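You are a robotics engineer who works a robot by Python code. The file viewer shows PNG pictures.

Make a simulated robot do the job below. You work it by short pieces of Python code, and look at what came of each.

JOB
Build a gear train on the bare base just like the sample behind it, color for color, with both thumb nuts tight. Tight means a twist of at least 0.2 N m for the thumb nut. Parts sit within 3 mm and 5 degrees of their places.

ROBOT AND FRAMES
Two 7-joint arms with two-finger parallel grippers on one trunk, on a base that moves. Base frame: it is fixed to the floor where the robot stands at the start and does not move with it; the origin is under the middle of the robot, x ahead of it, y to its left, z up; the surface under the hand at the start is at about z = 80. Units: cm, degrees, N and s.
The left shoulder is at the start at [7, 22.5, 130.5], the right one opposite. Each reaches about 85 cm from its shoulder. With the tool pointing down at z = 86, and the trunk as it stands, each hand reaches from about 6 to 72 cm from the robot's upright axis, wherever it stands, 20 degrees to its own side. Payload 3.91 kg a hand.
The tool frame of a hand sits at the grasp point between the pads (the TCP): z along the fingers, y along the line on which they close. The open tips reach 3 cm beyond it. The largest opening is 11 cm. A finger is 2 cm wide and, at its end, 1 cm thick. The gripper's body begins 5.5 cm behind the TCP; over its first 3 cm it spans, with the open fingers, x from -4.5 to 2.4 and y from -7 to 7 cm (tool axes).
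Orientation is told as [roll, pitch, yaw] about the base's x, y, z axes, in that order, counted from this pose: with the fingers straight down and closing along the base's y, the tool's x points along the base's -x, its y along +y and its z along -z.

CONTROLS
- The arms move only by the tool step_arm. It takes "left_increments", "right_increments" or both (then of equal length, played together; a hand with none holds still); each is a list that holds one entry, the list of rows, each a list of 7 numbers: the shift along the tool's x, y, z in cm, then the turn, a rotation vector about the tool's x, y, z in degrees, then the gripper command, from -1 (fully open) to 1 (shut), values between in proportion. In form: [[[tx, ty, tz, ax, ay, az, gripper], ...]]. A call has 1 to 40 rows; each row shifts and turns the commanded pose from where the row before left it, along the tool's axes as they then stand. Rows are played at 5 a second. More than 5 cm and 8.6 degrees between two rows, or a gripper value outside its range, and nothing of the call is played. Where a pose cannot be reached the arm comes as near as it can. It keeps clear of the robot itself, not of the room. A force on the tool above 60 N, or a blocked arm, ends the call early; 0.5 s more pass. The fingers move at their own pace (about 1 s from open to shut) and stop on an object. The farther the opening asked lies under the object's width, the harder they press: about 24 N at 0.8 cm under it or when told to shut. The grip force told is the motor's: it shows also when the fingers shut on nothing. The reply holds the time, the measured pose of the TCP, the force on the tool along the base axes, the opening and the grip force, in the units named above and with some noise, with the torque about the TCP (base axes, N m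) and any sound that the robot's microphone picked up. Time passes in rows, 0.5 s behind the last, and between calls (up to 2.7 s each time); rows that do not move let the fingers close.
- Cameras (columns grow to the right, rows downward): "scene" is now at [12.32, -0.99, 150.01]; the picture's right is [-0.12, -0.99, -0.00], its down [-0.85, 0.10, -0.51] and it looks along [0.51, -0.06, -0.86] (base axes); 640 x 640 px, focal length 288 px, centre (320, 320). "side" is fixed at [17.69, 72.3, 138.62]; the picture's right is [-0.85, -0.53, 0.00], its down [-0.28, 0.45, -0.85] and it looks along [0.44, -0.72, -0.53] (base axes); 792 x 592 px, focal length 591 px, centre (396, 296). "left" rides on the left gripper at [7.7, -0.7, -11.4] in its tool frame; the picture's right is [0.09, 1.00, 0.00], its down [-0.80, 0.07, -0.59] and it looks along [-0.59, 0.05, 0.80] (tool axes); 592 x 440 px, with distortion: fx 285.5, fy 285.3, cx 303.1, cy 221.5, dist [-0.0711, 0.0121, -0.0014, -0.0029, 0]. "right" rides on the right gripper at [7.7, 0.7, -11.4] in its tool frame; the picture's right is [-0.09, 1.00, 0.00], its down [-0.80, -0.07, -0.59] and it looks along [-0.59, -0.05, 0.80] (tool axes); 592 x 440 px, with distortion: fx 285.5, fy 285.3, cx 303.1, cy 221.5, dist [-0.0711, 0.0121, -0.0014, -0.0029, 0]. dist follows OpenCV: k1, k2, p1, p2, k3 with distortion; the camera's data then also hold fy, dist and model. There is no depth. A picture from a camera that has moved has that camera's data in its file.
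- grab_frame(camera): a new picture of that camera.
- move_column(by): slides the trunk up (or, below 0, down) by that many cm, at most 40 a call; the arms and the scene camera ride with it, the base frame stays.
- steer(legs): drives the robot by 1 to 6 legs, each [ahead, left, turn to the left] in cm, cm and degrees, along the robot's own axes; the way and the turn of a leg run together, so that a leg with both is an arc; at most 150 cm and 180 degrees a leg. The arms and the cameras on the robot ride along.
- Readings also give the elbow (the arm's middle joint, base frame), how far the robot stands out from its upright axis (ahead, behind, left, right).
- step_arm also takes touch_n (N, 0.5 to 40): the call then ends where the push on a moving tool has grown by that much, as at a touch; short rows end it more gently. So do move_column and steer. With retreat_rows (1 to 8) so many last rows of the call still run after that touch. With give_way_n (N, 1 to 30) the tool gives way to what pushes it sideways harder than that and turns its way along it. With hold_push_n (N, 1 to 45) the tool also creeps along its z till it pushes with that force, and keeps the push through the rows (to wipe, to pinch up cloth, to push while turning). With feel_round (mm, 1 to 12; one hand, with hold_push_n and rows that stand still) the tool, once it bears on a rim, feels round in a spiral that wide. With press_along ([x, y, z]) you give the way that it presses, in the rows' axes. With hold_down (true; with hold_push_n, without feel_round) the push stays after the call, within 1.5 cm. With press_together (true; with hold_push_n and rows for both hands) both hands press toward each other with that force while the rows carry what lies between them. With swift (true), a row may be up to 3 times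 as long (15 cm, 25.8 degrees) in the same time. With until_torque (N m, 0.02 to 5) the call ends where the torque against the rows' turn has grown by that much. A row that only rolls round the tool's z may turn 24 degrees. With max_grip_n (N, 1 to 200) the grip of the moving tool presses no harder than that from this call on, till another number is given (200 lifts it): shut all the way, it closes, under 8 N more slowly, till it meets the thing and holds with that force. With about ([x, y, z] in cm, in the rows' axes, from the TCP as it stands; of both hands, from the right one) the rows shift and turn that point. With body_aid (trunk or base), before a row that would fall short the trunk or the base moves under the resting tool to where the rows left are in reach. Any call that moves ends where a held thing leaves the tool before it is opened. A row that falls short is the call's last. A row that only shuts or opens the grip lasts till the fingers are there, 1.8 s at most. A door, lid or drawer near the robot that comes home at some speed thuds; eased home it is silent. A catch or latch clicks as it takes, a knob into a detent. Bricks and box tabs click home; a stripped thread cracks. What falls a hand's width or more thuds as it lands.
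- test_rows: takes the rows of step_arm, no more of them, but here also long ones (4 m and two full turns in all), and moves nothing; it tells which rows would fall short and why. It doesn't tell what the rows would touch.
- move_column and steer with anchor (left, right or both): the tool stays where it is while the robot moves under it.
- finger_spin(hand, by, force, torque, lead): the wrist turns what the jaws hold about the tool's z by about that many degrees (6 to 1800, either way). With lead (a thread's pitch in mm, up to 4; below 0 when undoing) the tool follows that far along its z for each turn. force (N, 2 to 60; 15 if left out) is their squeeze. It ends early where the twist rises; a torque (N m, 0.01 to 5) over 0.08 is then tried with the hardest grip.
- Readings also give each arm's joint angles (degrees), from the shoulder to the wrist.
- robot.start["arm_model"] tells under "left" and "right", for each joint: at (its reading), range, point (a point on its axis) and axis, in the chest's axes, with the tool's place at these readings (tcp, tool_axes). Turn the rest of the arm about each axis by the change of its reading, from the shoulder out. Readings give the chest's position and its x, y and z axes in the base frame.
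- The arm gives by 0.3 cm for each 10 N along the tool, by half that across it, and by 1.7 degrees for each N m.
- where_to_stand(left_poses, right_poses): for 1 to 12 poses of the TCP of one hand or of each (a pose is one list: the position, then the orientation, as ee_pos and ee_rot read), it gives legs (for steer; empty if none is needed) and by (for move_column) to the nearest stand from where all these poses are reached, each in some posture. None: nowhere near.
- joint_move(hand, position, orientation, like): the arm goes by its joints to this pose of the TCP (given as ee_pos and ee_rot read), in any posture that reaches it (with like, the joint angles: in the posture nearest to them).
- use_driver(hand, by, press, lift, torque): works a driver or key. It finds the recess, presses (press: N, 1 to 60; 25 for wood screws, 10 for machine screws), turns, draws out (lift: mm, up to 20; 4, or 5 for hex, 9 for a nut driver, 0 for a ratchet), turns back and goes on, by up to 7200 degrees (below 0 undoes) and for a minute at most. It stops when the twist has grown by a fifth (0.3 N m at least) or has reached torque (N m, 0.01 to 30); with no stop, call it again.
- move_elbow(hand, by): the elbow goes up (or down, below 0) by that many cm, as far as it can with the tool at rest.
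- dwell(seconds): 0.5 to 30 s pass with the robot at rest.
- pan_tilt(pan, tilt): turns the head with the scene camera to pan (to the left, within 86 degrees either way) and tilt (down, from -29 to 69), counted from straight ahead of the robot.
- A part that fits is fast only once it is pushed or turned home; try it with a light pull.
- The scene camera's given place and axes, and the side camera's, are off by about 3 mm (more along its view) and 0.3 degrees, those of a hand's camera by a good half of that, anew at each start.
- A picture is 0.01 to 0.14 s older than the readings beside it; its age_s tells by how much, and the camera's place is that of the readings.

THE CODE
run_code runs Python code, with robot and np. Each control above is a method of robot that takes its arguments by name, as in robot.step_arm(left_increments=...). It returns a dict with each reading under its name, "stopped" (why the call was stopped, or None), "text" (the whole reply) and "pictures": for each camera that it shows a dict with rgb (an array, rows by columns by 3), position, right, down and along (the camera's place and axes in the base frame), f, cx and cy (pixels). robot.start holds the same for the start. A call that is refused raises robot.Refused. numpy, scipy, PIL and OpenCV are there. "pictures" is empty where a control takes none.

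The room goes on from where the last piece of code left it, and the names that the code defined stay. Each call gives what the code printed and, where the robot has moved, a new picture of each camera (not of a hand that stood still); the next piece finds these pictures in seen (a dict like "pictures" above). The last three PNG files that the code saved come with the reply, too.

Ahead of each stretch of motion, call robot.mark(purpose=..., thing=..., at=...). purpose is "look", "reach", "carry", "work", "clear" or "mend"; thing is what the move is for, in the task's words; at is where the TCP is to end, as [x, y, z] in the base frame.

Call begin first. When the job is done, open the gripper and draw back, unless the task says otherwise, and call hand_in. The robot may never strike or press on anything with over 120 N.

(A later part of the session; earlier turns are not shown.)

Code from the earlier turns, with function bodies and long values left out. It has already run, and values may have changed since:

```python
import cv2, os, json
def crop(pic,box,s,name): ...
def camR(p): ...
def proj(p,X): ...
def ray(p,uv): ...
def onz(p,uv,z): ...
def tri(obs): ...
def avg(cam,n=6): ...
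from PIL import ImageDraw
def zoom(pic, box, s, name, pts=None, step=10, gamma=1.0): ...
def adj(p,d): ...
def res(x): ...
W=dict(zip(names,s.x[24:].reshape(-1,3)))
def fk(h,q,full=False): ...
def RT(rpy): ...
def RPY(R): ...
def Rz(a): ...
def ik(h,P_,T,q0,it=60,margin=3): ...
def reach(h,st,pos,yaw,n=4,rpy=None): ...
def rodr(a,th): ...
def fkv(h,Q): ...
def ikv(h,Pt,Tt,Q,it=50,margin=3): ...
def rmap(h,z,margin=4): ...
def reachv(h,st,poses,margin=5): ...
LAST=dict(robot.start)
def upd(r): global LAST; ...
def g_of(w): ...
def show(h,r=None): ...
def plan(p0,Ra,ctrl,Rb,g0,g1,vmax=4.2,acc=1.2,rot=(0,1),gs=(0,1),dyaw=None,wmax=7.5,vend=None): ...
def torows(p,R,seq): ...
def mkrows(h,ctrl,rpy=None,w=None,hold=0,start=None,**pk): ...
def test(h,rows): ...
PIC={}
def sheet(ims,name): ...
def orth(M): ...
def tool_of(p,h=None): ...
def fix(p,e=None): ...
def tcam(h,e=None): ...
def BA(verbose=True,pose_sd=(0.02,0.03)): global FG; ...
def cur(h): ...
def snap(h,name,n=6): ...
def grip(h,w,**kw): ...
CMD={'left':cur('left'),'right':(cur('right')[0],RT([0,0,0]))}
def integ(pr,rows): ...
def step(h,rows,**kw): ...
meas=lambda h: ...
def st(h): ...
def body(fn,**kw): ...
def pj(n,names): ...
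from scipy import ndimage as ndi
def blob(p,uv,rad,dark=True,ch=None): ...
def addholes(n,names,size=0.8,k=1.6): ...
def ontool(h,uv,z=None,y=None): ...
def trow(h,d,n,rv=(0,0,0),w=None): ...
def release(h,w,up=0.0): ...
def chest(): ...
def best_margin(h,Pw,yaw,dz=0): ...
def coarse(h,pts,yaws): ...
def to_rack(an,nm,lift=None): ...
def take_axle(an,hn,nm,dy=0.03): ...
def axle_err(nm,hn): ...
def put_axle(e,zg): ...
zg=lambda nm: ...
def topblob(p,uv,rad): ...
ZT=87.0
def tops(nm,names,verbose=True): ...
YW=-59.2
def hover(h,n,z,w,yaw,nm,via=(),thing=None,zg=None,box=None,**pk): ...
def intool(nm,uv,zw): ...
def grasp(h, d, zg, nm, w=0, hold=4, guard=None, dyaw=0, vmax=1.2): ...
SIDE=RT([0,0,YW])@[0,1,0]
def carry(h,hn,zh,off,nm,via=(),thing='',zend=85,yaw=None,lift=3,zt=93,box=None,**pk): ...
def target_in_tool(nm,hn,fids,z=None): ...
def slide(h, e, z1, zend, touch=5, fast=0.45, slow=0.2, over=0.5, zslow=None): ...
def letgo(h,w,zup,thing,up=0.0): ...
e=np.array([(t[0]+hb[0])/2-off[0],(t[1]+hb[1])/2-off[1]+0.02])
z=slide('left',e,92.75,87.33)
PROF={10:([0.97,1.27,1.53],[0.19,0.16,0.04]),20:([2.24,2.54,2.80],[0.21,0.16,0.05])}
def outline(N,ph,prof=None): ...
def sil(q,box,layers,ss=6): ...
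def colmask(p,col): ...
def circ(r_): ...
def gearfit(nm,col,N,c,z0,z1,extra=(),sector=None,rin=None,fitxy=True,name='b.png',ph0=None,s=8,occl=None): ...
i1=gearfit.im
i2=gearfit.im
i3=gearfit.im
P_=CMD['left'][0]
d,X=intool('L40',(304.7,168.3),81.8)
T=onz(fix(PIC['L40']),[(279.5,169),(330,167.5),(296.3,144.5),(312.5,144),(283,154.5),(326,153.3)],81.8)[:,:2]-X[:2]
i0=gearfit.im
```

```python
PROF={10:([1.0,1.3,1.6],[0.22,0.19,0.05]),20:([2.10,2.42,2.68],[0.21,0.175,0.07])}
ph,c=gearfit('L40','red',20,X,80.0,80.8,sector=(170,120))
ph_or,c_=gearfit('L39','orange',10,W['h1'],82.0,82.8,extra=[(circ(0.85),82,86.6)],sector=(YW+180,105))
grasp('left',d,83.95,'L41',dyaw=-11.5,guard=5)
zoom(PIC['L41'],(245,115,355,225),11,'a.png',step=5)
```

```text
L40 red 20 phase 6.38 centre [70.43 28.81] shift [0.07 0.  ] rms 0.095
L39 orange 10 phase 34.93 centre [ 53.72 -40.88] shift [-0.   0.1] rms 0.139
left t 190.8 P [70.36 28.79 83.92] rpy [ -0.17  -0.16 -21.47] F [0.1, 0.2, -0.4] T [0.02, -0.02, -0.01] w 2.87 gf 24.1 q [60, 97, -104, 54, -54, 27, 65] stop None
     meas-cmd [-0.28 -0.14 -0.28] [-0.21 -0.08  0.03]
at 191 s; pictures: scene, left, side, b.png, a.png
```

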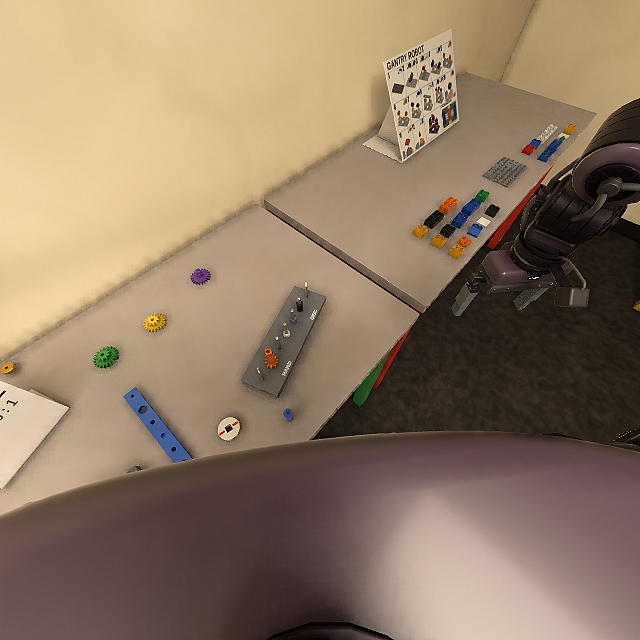

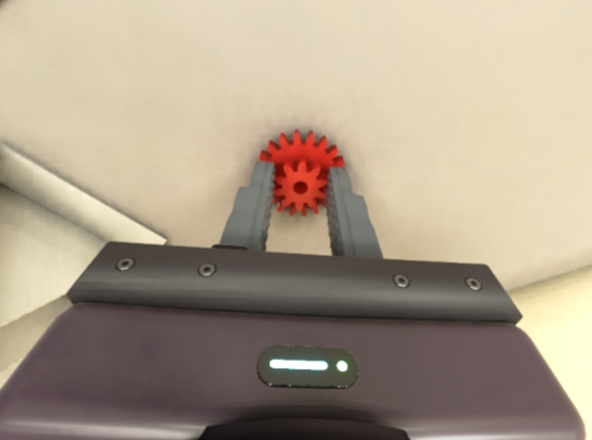

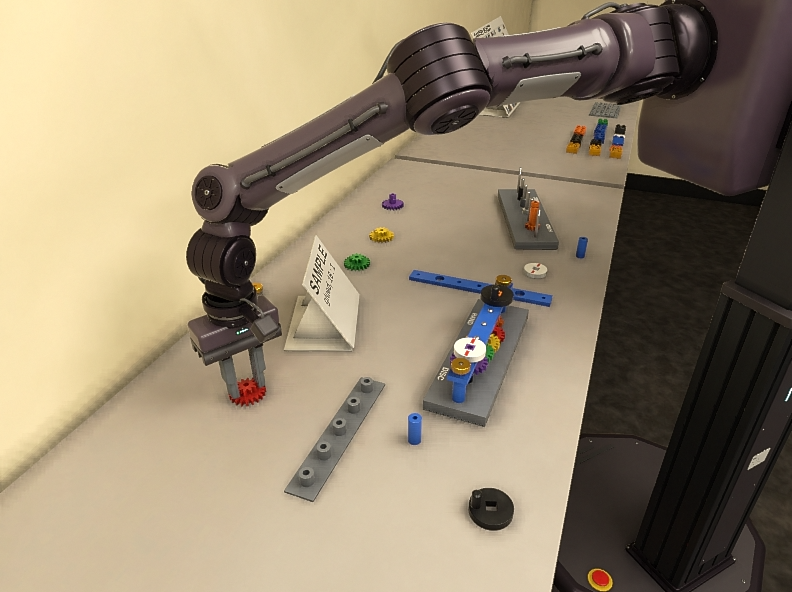

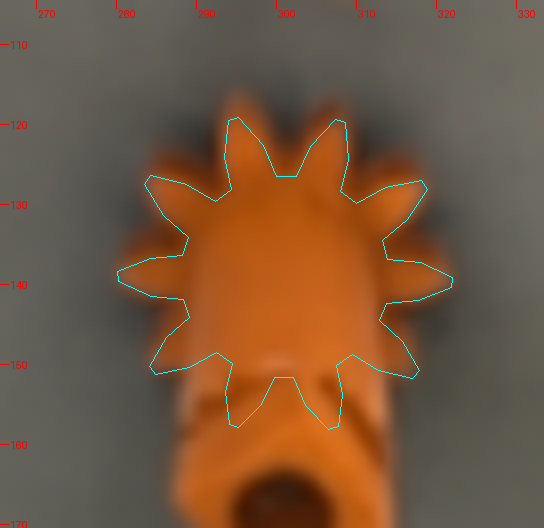

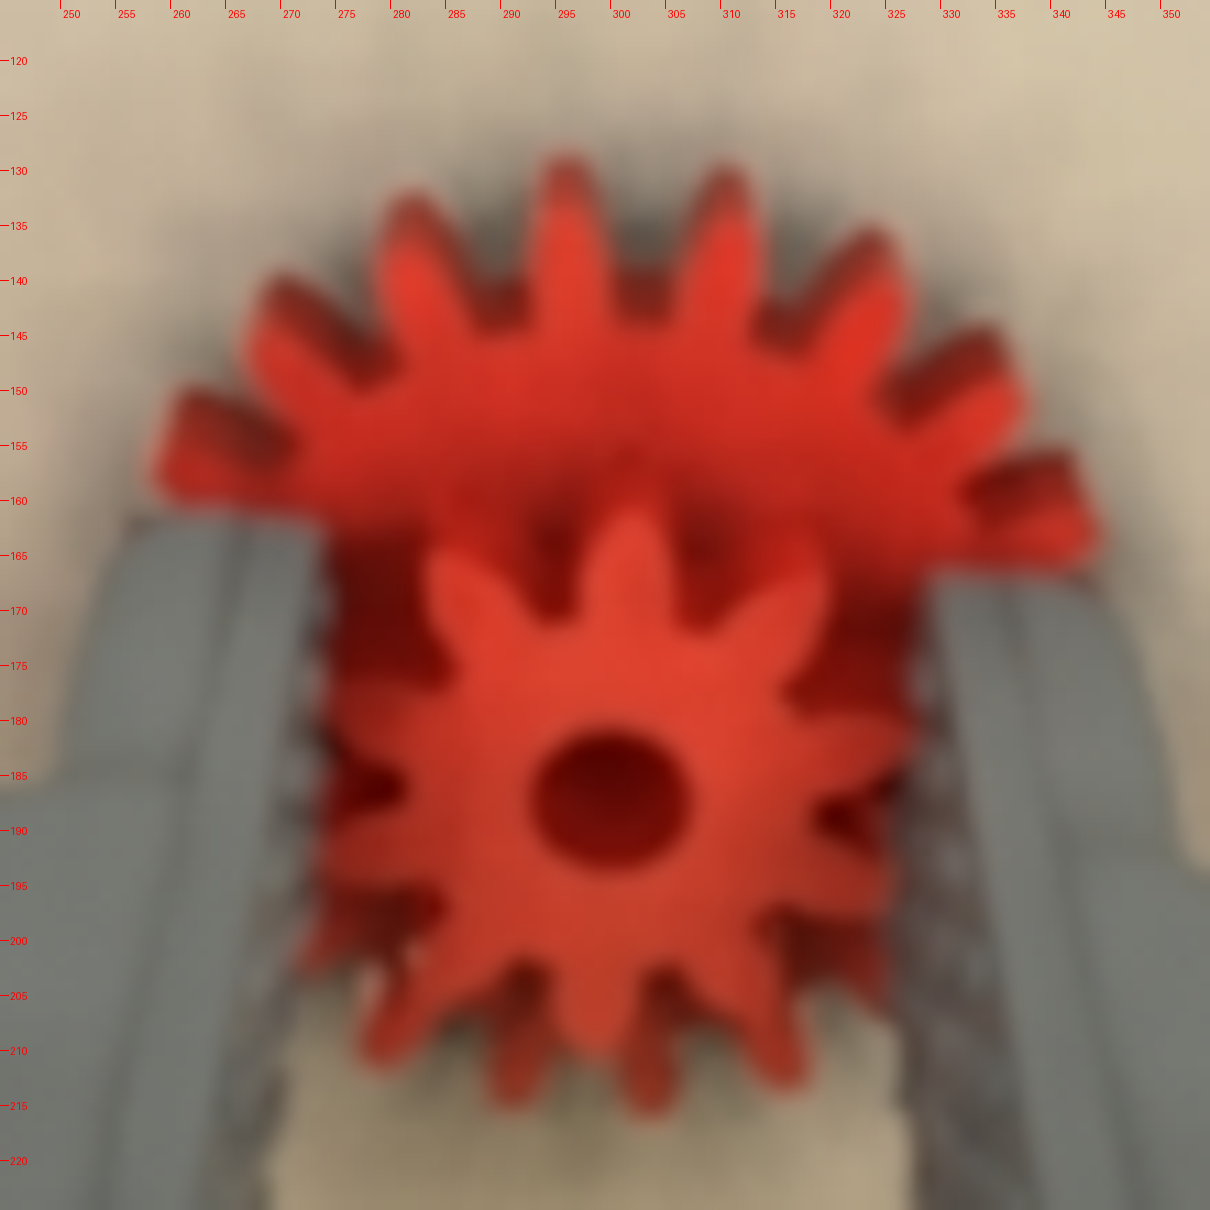

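```python
ROW=np.degrees(np.arctan2(*(W['h5']-W['h1'])[1::-1])); print('row',ROW)
wrap=lambda a,m:(a+m/2)%m-m/2
def need_phase(ph_pin):
    gap=wrap(ph_pin+18-ROW,36); return (ROW+180-gap/2)%18   # world phase the next wheel must have
def held_phase(nm,col,zb,off,name='b.png'):
    P_,R=tool_of(PIC[nm]); yaw=RPY(R)[2]; c=P_+R@[off[0],off[1],zb-0.4]
    ph,c2=gearfit(nm,col,20,c,c[2]-0.4,c[2]+0.4,sector=(yaw+180,55),name=name)
    return ph,wrap(ph-yaw,18),R.T@(np.r_[c2,c[2]]-P_)
zb=cur('left')[0][2]-80.0; off=ontool('left',(300.1,187.3),z=zb-1.8); print(off)
ph,rel,oc=held_phase('L41','red',zb,off); print('rel',rel,oc)
need=need_phase(ph_or); yaw=YW+wrap(need-rel-YW,18); print('need',need,'yaw',yaw)
P_=CMD['left'][0]
carry('left','h2',92.3,off,'L42',via=[[P_[0]-2,P_[1],91.5],[60,25,92.3],[58.5,13,92.3],[65.5,0,92.3],[68,-25,92.5],W['h2']*[1,1,0]+7*SIDE+[0,0,93.6]],thing='red gear',zend=85.9,zt=93.6,yaw=yaw,rot=(0.1,0.85),box=(240,40,365,260))
```

```text
row -59.252933826443126
[0.01 0.01 2.12]
L41 red 20 phase 6.13 centre [70.43 28.76] shift [ 0.07 -0.03] rms 0.079
rel -8.398449140689742 [-0.07  0.01  3.52]
need 10.654369847949567 yaw -52.947181011360684
30 rows: every row is in reach
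left t 197.7 P [ 55.75 -44.32  92.24] rpy [ -0.12  -0.14 -53.02] F [0.4, -0.2, -0.7] T [0.01, -0.02, 0.01] w 2.87 gf 24.0 q [102, 22, -113, 107, -69, 5, 152] stop None
     meas-cmd [ 0.03 -0.09 -0.06] [-0.19  0.01 -0.08]
at 198 s; pictures: scene, left, side, b.png, a.png
```

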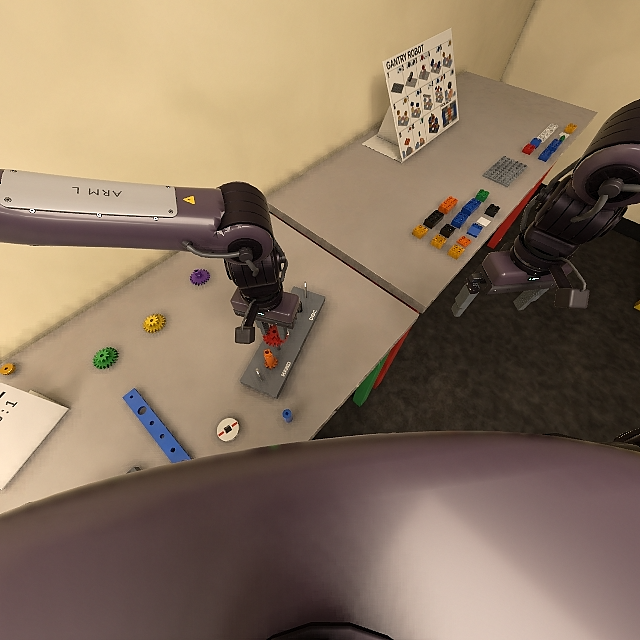

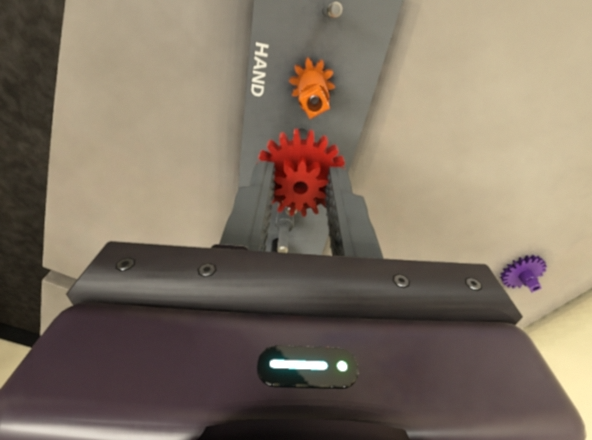

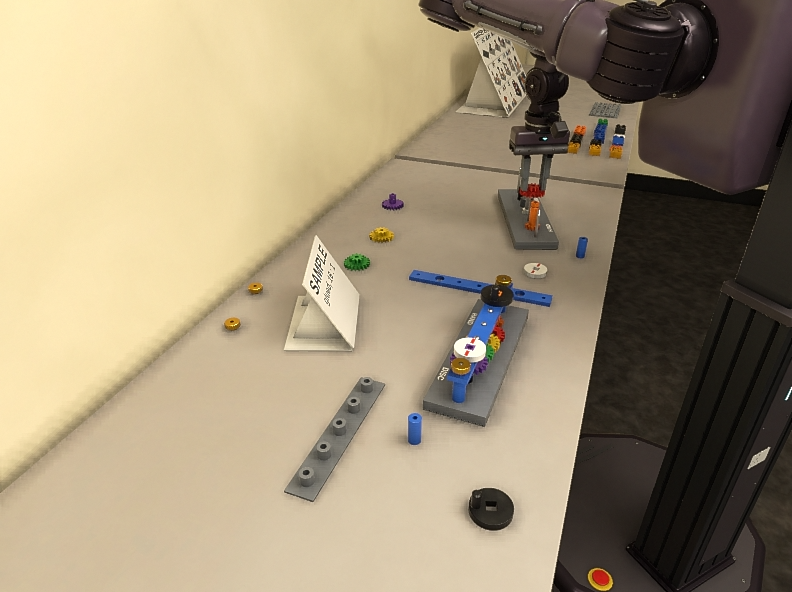

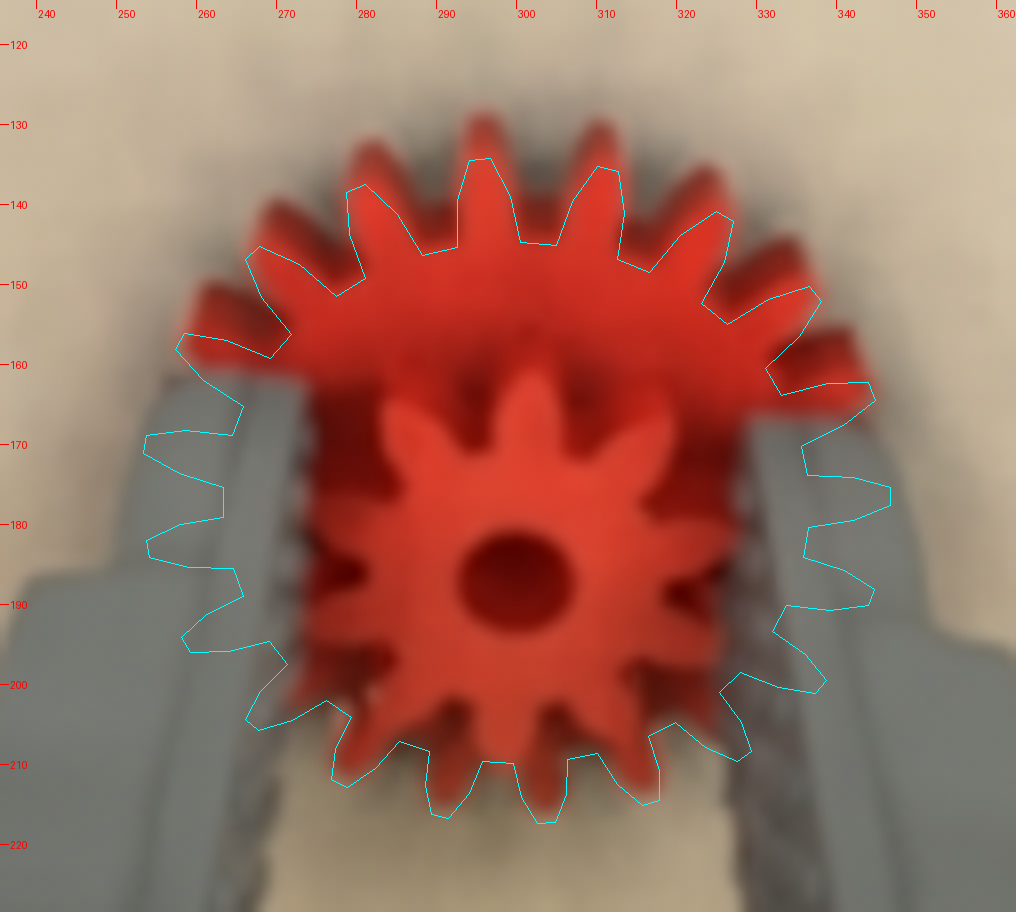

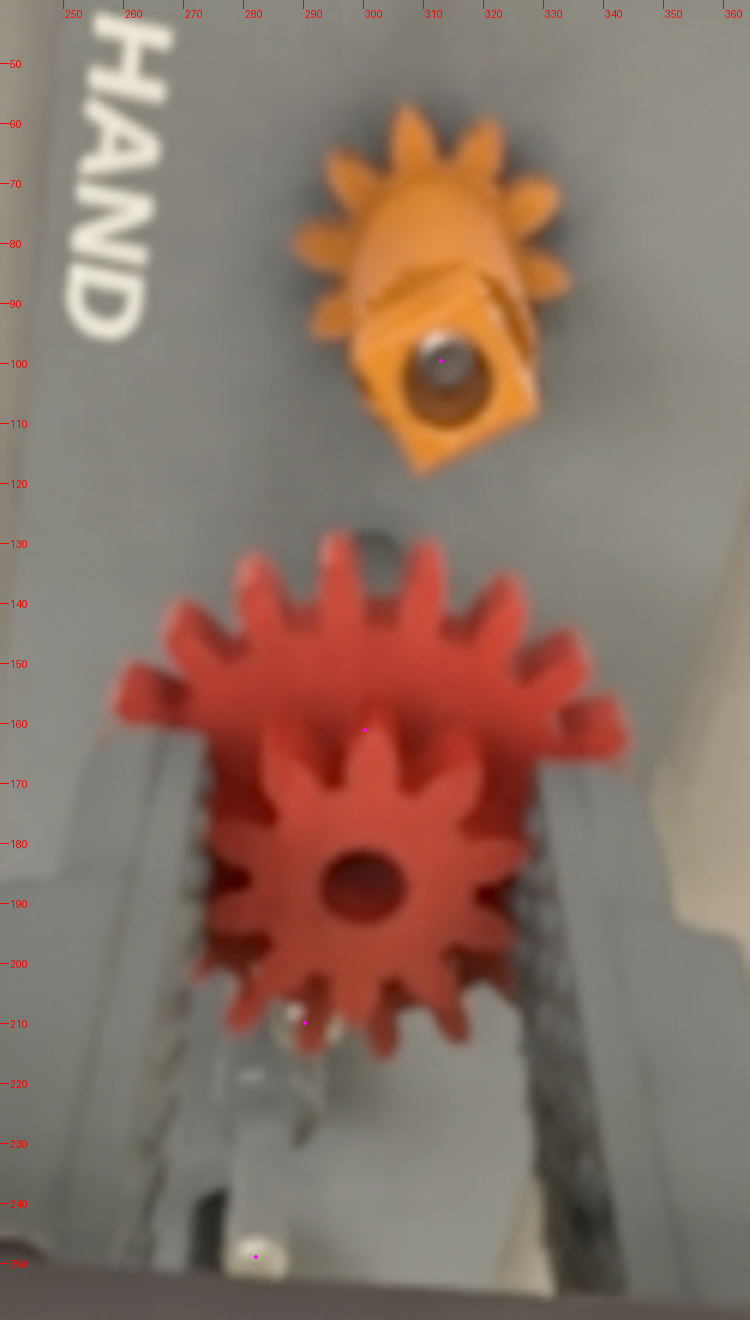

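```python
def tgt_from(nm,hn,obs):
    q=fix(PIC[nm]); P_,R=tool_of(PIC[nm]); o=[]
    for k,uv,z,rim in obs:
        X=onz(q,uv,z); X=X-R@[rim,0,0]; o.append((X-W[k])[:2]); print('  ',k,o[-1])
    t=R.T@(np.array([*(W[hn][:2]+np.mean(o,0)),ZT])-P_); print('target in tool',t); return t
t=tgt_from('L42','h2',[('h1',(314,99.6),87.07,0),('h1',(314,102.8),87.95,0),('h2',(301.2,127.9),82,0.41)])
ph_or2,_=gearfit('L42','orange',10,W['h1'],82.0,82.8,extra=[(circ(0.85),82,86.6)],sector=(YW+180,105))
ph,rel,oc=held_phase('L42','red',zb,off,name=None); print('phase error',wrap(need_phase(ph_or2)-ph,18))
e=(t-ontool('left',(299.9,187.1),z=zb-1.8))[:2]; print(e)
z=slide('left',e,91.4,85.88,fast=0.4); snap('left','L43')
zoom(PIC['L43'],(240,70,365,230),7,'a.png')
```

```text
h1 [0.03 0.05]
   h1 [-0.02  0.07]
   h2 [-0.03  0.03]
target in tool [0.15 0.01 5.24]
L42 orange 10 phase 34.83 centre [ 53.73 -40.93] shift [0.01 0.05] rms 0.133
L42 red 20 phase 10.7 centre [ 55.79 -44.35] shift [ 0.03 -0.03] rms 0.065
phase error 0.009165106263012035
[0.13 0.02]
left t 202.6 P [ 55.63 -44.23  86.02] rpy [ -0.04  -0.18 -52.95] F [-0.4, 1.2, -0.6] T [0.0, 0.0, 0.0] w 2.87 gf 24.3 q [96, 19, -118, 103, -63, 0, 150] stop stopped in row 22 (left hand): the force on the tool changed by as much as was asked; the commanded pose now lies on the row's line, as far along as the tool got
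   >> stopped in row 22 (left hand): the force on the tool changed by as much as was asked; the commanded pose now lies on the row's line, as far along as the tool got
     meas-cmd [0. 0. 0.] [-0.17 -0.07 -0.  ]
at 203 s; pictures: scene, left, side, b.png, a.png
```

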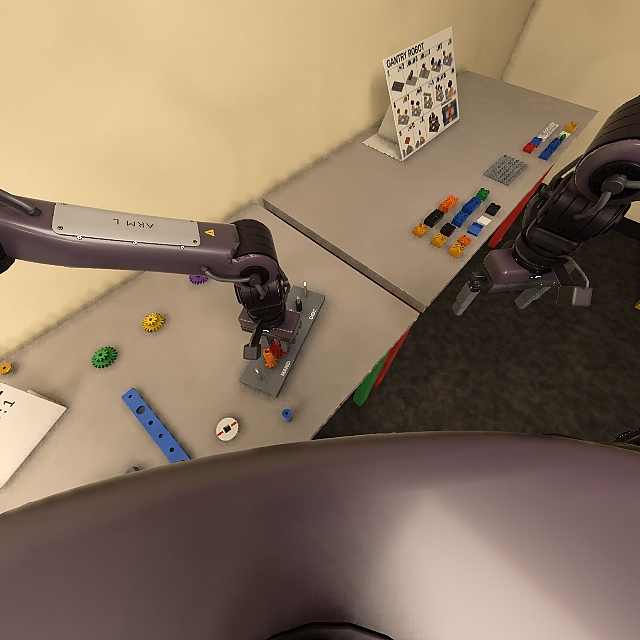

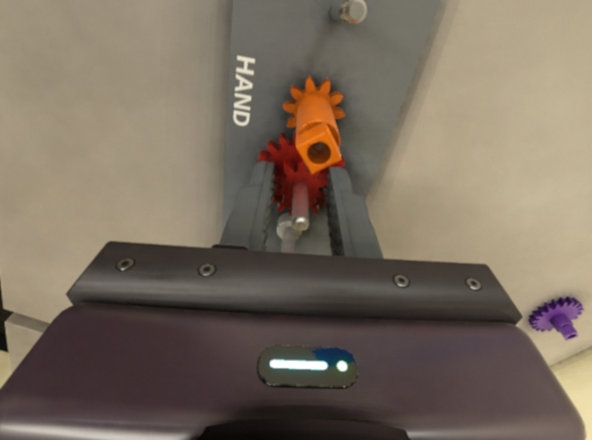

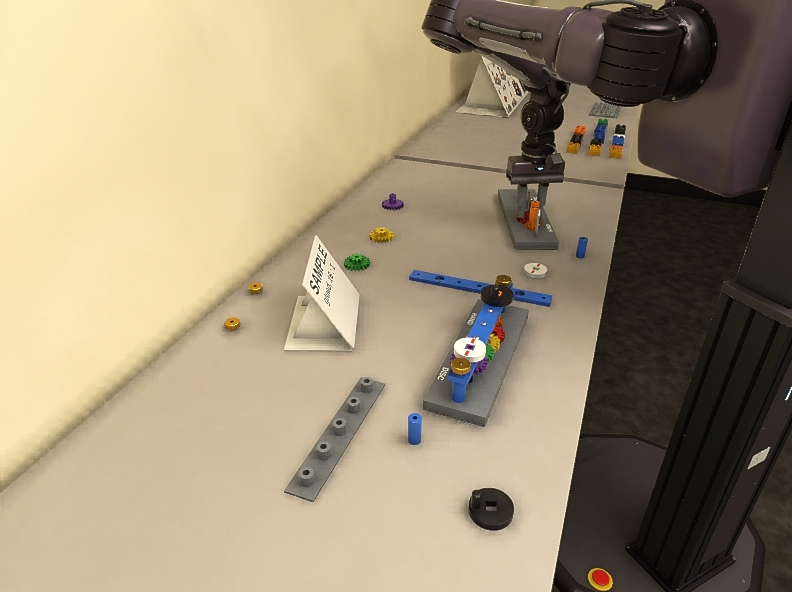

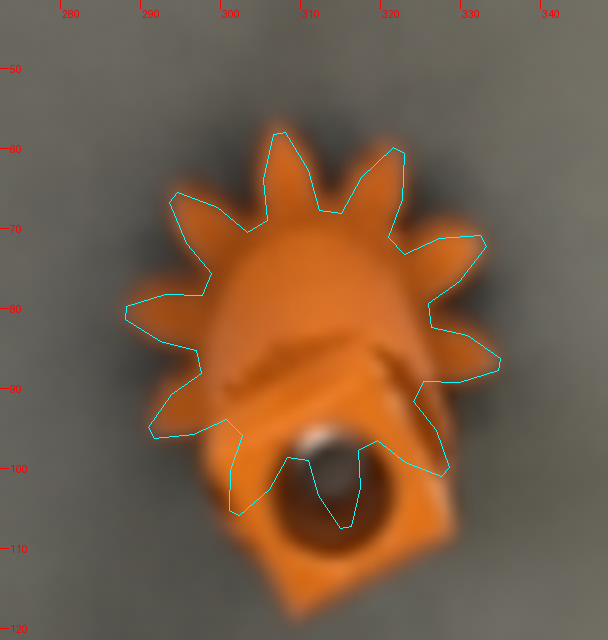

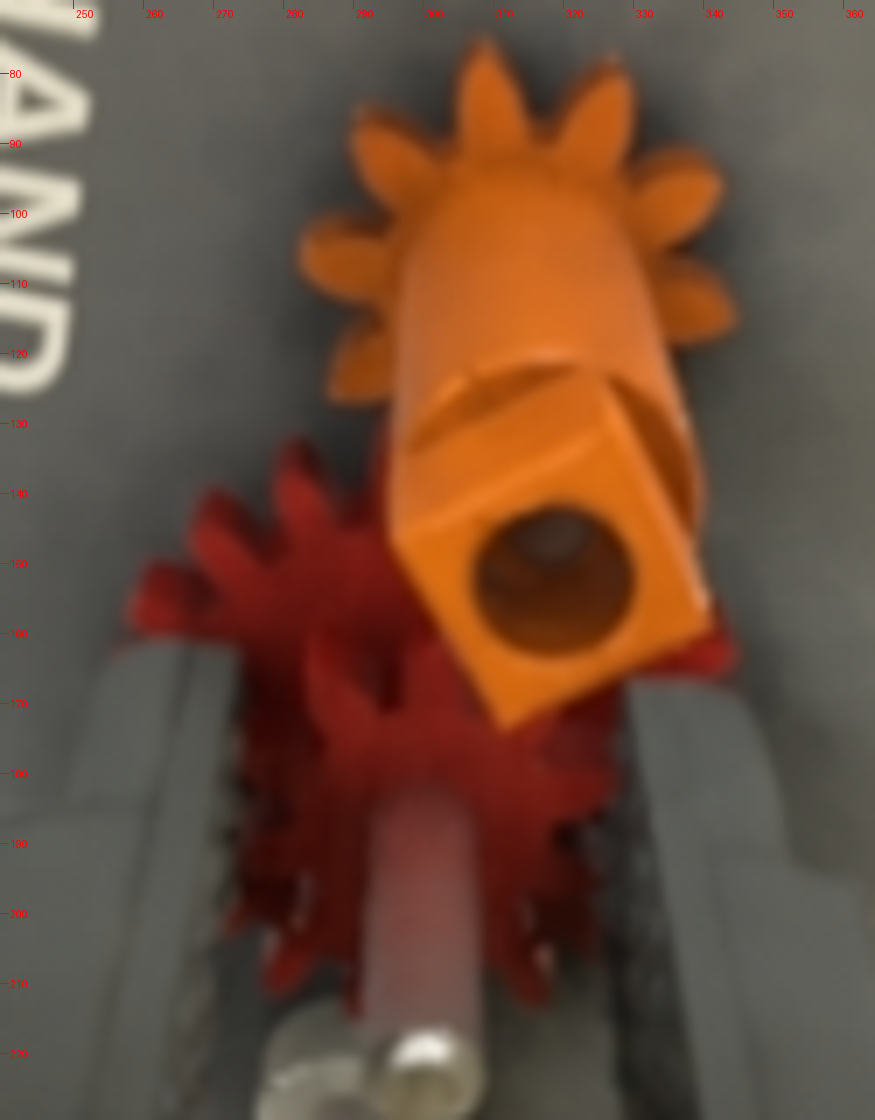

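```python
letgo('left',4.4,92.3,'red gear'); snap('left','L44')
P_=CMD['left'][0]
hover('left','yellow',86.7,4.4,-50,'L45',via=[[P_[0]+5,P_[1]+4,92.8],[76,-27,91.5]],thing='yellow gear',zg=83.9,box=(245,105,355,215))
zoom(PIC['L44'],(245,70,355,215),8,'b.png',step=5)
```

```text
15 rows: every row is in reach
left t 209.0 P [ 81.18 -23.46  86.58] rpy [  0.1   -0.22 -49.88] F [0.0, 0.3, -0.6] T [-0.03, 0.02, -0.04] w 4.37 gf 0.0 q [99, 50, -124, 79, -64, 10, 101] stop None
     meas-cmd [ 0.13  0.01 -0.12] [-0.1  -0.22  0.12]
[298.55 163.99]
at 209 s; pictures: scene, left, side, a.png, b.png
```

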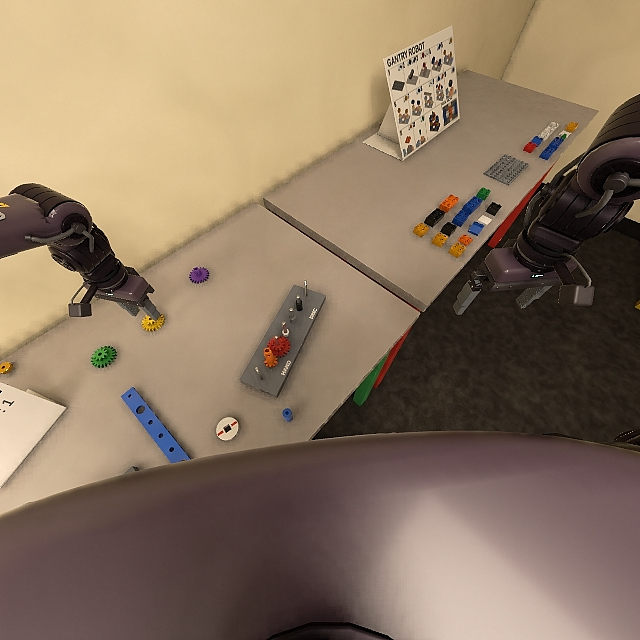

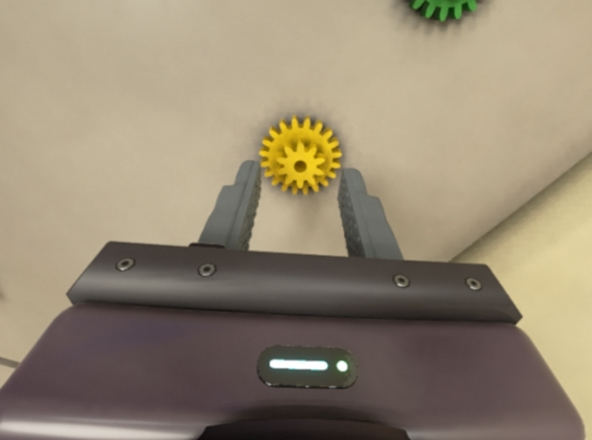

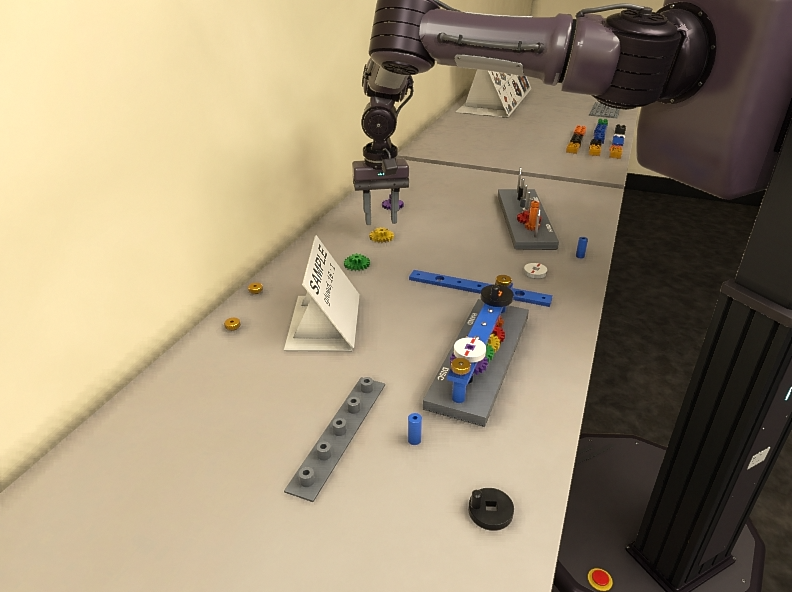

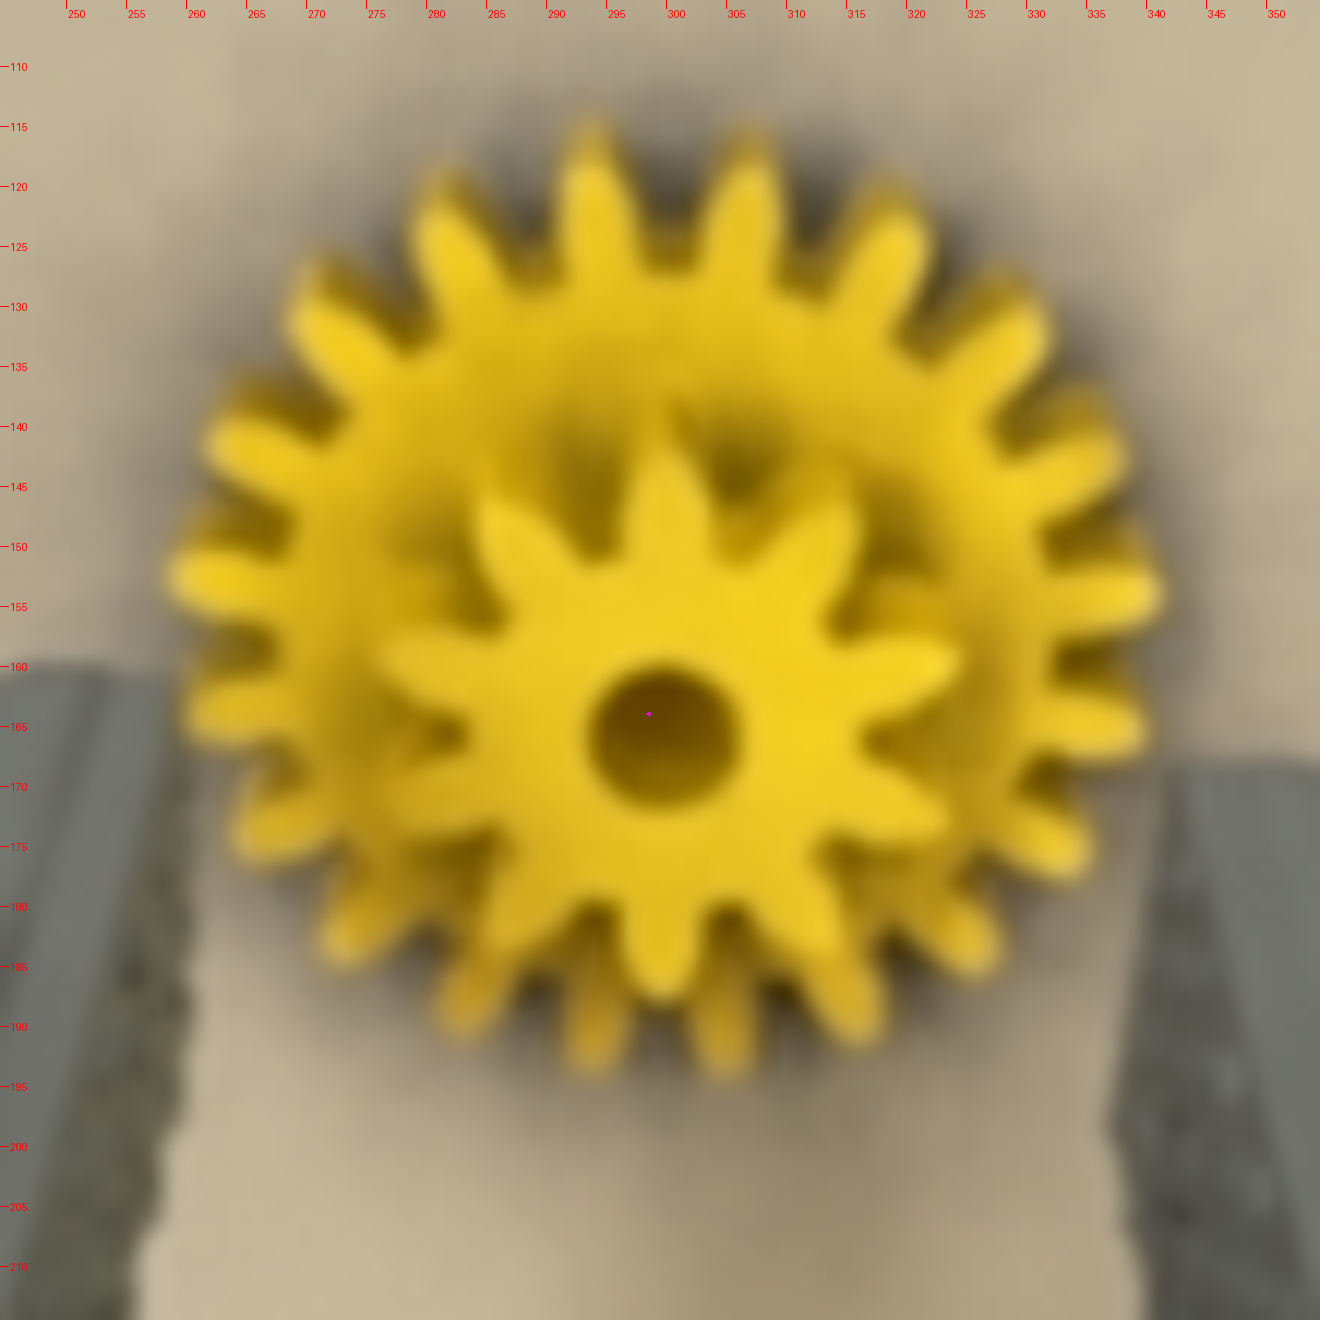

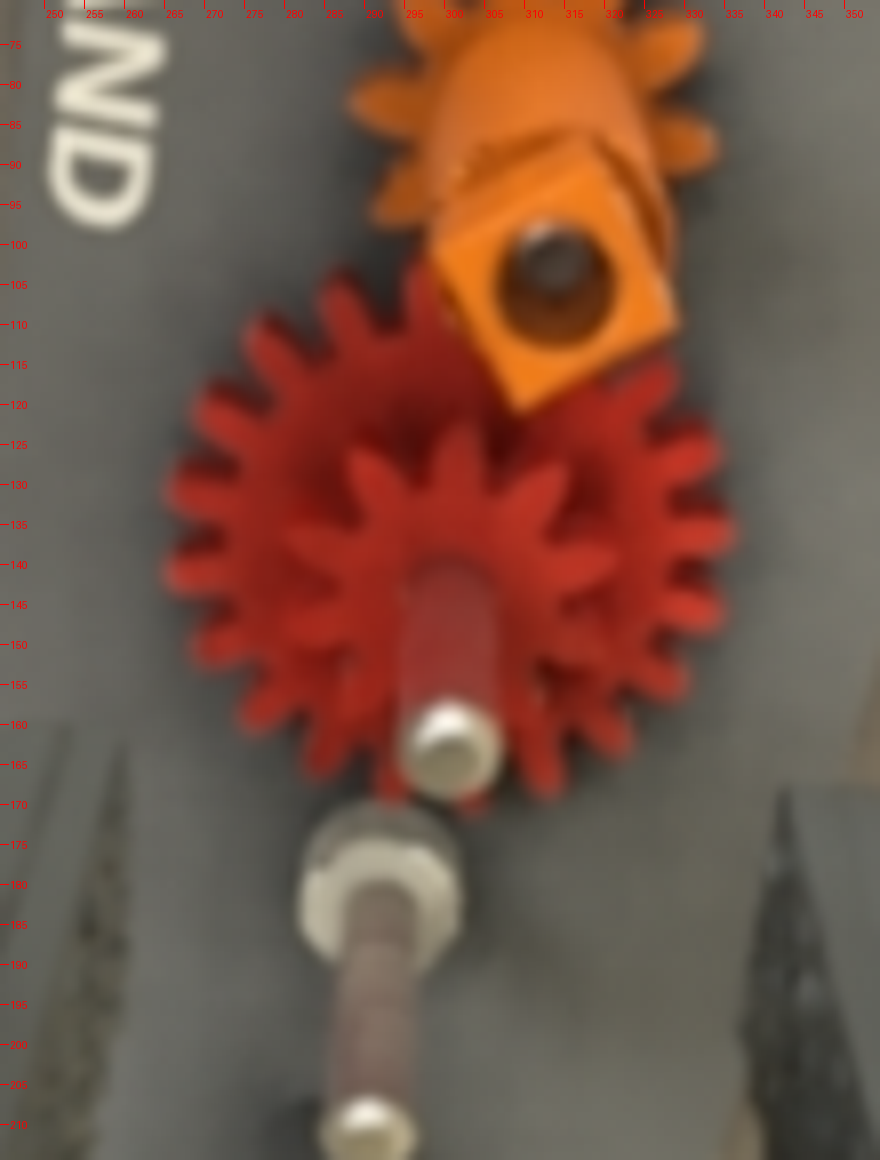

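```python
def pick_gear(nm,col,uv,tip,nm2):
    d,X=intool(nm,uv,81.8); yaw=RPY(tool_of(PIC[nm])[1])[2]
    ph,c=gearfit(nm,col,20,X,80.0,80.8,sector=(yaw+180,120),name=None)
    T=onz(fix(PIC[nm]),tip,81.8)-X; a=np.degrees(np.arctan2(T[1],T[0])); pin=a+wrap(ph+9-a,18)-0.5
    dy=wrap(pin-yaw,36); print(d,'tip angle',a,'pin',pin,'dyaw',dy)
    grasp('left',d,83.95,nm2,dyaw=dy,guard=5)
    zb=cur('left')[0][2]-80.0
    c,dm=blob(PIC[nm2],(300,187.3),9.5); off=ontool('left',c,z=zb-1.8); print(c,dm,off)
    ph,rel,oc=held_phase(nm2,col,zb,off); print('rel',rel,oc)
    return zb,off,rel
phr,_=gearfit('L44','red',20,W['h2'],82.0,82.8,sector=(YW+90,70),name=None); pin_r=-52.95+wrap(phr+9+52.95,18); print('red pinion',pin_r)
zb,off,rel=pick_gear('L45','yellow',(299.8,166),(300,141.5),'L46')
need=need_phase(pin_r); yaw=YW+wrap(need-rel-YW,18); print('need',need,'yaw',yaw)
P_=CMD['left'][0]
if 2.7<LAST['left_width']<3.1:
    carry('left','h3',92.2,off,'L47',via=[[P_[0]-3,P_[1]-3,91.5],W['h3']*[1,1,0]+8*SIDE+[0,0,93.6]],thing='yellow gear',zend=86.9,zt=93.5,yaw=yaw,rot=(0.1,0.85),box=(240,10,365,260))
```

```text
L44 red 20 phase 9.06 centre [ 55.79 -44.25] shift [0.11 0.01] rms 0.232
red pinion -53.935609879355994
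L45 yellow 20 phase 17.06 centre [ 81.21 -23.51] shift [ 0.03 -0.01] rms 0.105
[-0.01 -0.03  4.78] tip angle 134.17075805998593 pin 133.5638733651346 dyaw 3.441333481577175
left t 211.9 P [ 80.98 -23.45  83.91] rpy [  0.06   0.14 -46.47] F [-0.4, 1.3, 1.7] T [-0.06, -0.02, 0.0] w 2.88 gf 23.4 q [95, 48, -123, 76, -62, 10, 103] stop None
     meas-cmd [-0.05  0.05 -0.16] [0.14 0.05 0.09]
(np.float64(299.7090467863389), np.float64(186.92087363049143)) 14.094306390263695 [ 0.03 -0.02  2.11]
L46 yellow 20 phase 16.92 centre [ 80.98 -23.45] shift [ 0.05 -0.02] rms 0.107
rel -8.614466178602854 [-0.01  0.    3.51]
need 1.088404200013315 yaw -62.29712962138383
18 rows: every row is in reach
left t 216.3 P [ 57.91 -47.58  92.1 ] rpy [ -0.07   0.04 -62.27] F [-0.1, 0.1, 0.0] T [0.0, 0.0, 0.0] w 2.88 gf 23.9 q [100, 17, -111, 98, -71, 7, 138] stop None
     meas-cmd [ 0.21 -0.08 -0.1 ] [0.   0.08 0.02]
at 216 s; pictures: scene, left, side, b.png, a.png
```

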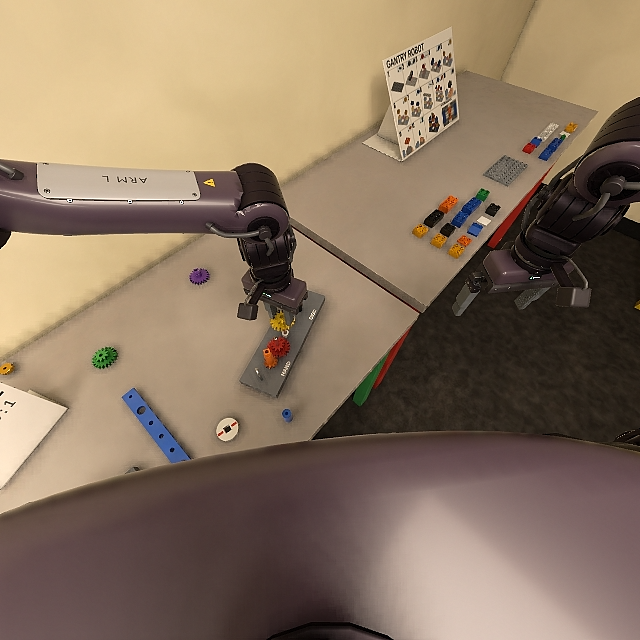

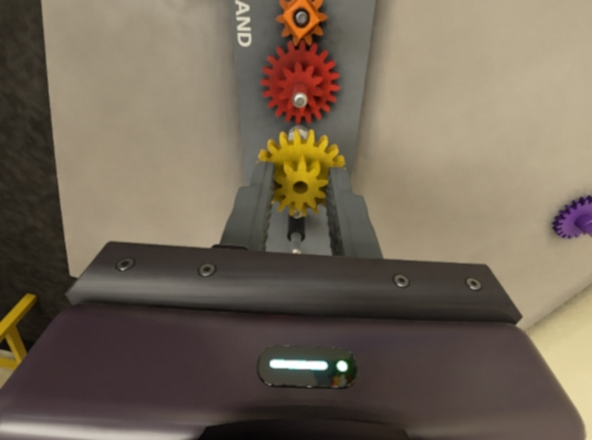

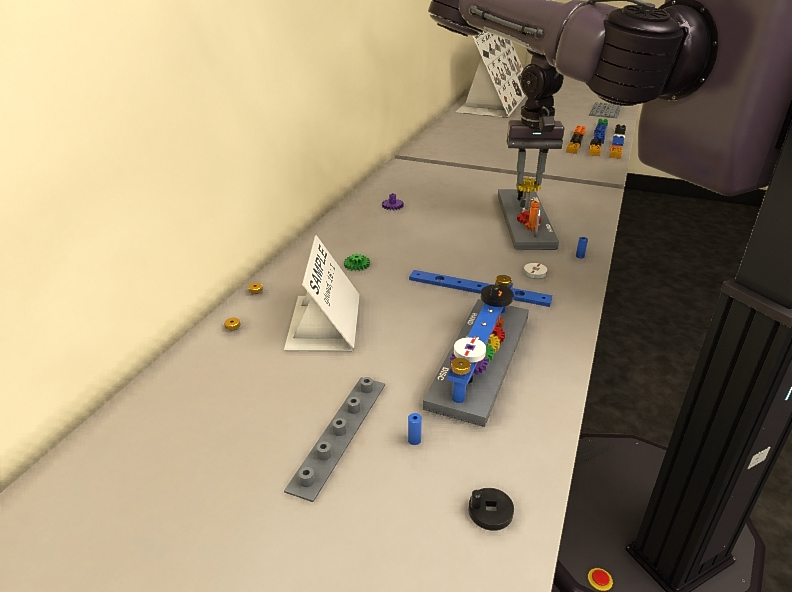

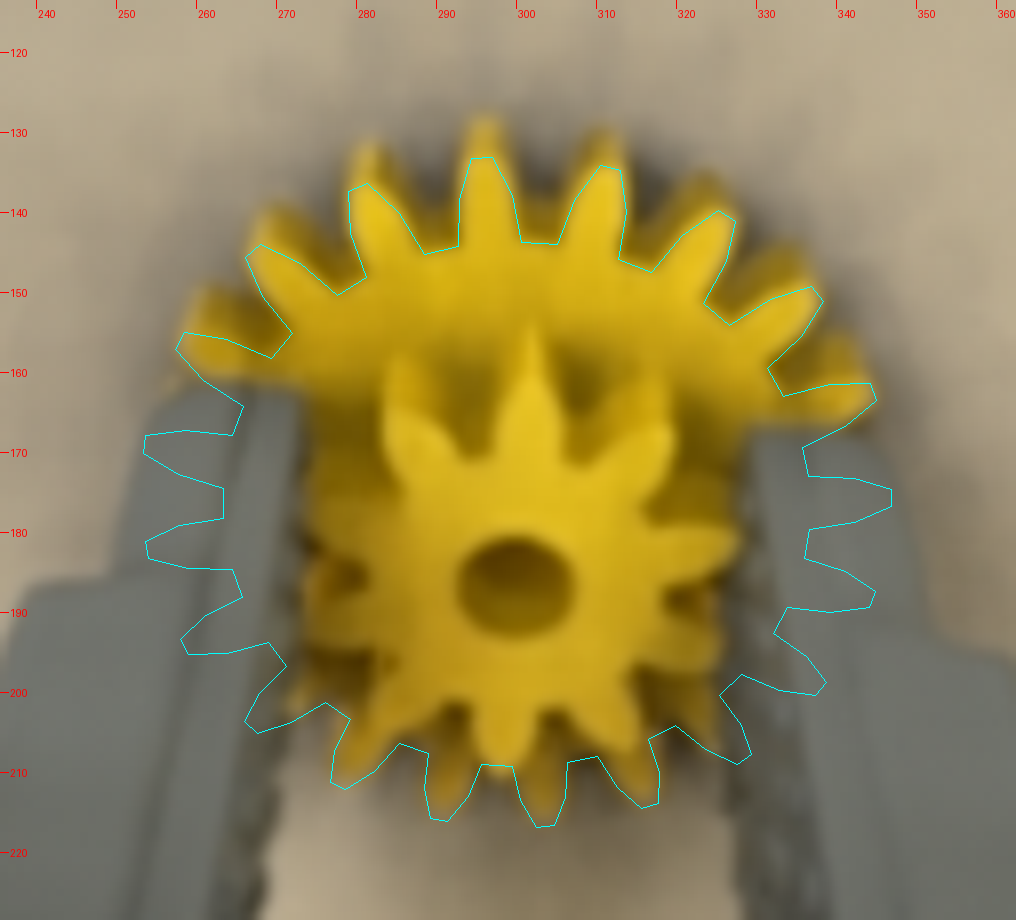

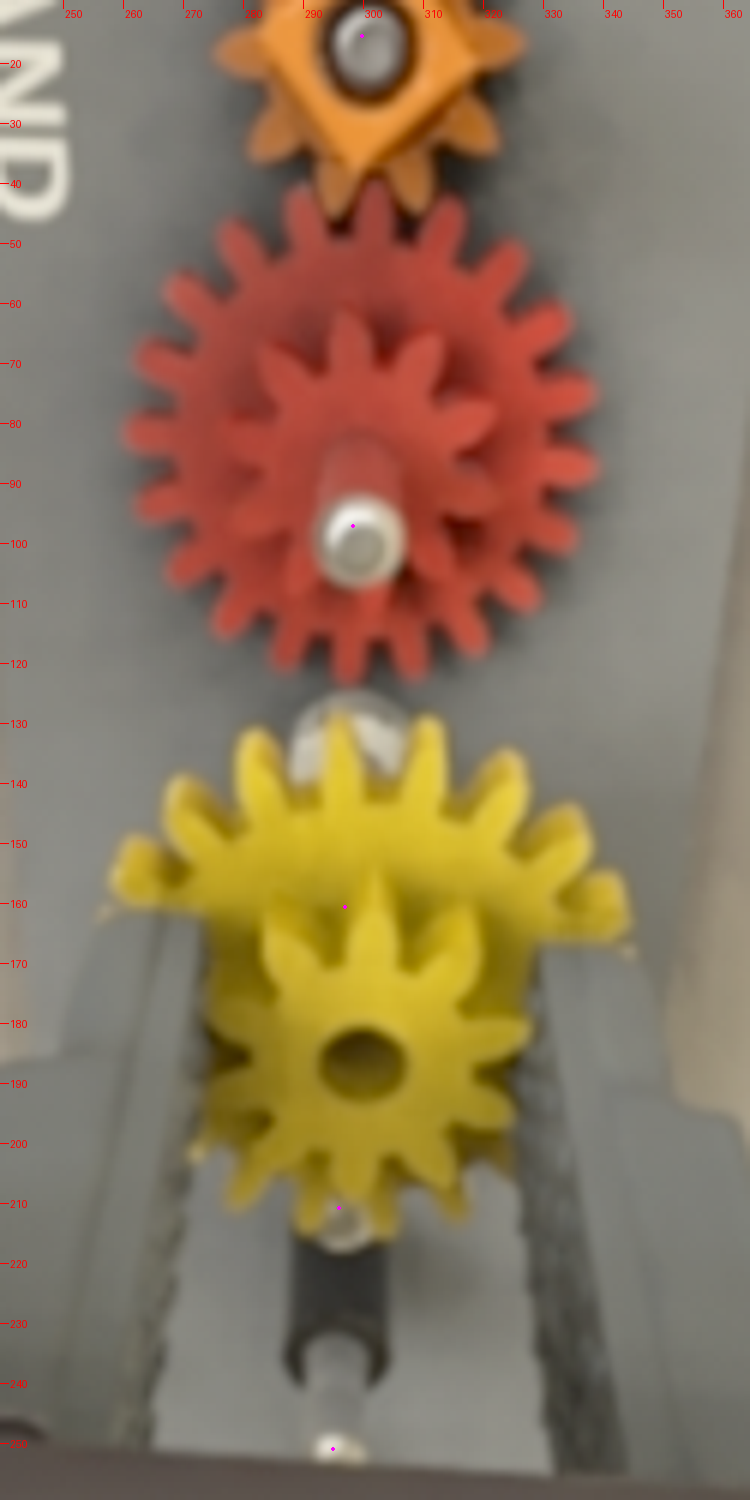

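```python
def slide2(h,e,dyaw,z1,zend,**k):
    z0=cur(h)[0][2]; rows=trow(h,(e[0],e[1],z0-z1),2,rv=(0,0,-dyaw))
    rows+=trow(h,(0,0,1.0),5); rest=max(0,z1-1.0-(zend+1.2))
    if rest>0: rows+=trow(h,(0,0,rest),int(np.ceil(rest/0.45)))
    last=z1-1.0-rest-zend+0.5
    rows+=trow(h,(0,0,last),int(np.ceil(last/0.22)))
    r=step(h,rows,touch_n=k.get('touch',5)); st(h); return cur(h)[0][2]
t=tgt_from('L47','h3',[('h2',(299.2,100.4),87.07,0),('h1',(300.7,17.3),87.07,0),('h4',(296.2,213.5),87.07,0)])
phr,_=gearfit('L47','red',20,W['h2'],82.0,82.8,sector=(YW,150)); pin_r=-52.95+wrap(phr+9+52.95,18); print('red pinion',pin_r)
ph,rel,oc=held_phase('L47','yellow',zb,off,name=None); dy=wrap(need_phase(pin_r)-ph,18); print('phase error',dy)
e=(t-ontool('left',(299.9,186.8),z=zb-1.8))[:2]; print(e)
z=slide2('left',e,dy,91.4,86.9); snap('left','L48')
zoom(PIC['L48'],(240,70,365,230),7,'a.png')
```

```text
h2 [ 0.13 -0.1 ]
   h1 [ 0.08 -0.04]
   h4 [ 0.11 -0.14]
target in tool [ 0.05 -0.17  5.1 ]
L47 red 20 phase 10.69 centre [ 55.82 -44.38] shift [ 0.14 -0.12] rms 0.136
red pinion -52.314360486564965
L47 yellow 20 phase 1.8 centre [ 57.95 -47.57] shift [ 0.07 -0.01] rms 0.088
phase error -1.5192868930442085
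[ 0.01 -0.17]
left t 221.1 P [ 57.63 -47.58  86.95] rpy [  0.16  -0.18 -63.77] F [-0.4, -0.1, -0.6] T [-0.01, -0.01, -0.01] w 2.88 gf 24.5 q [94, 16, -114, 94, -67, 2, 135] stop stopped in row 21 (left hand): the force on the tool changed by as much as was asked; the commanded pose now lies on the row's line, as far along as the tool got
   >> stopped in row 21 (left hand): the force on the tool changed by as much as was asked; the commanded pose now lies on the row's line, as far along as the tool got
     meas-cmd [0. 0. 0.] [-0.1  -0.22  0.05]
at 221 s; pictures: scene, left, side, b.png, a.png
```

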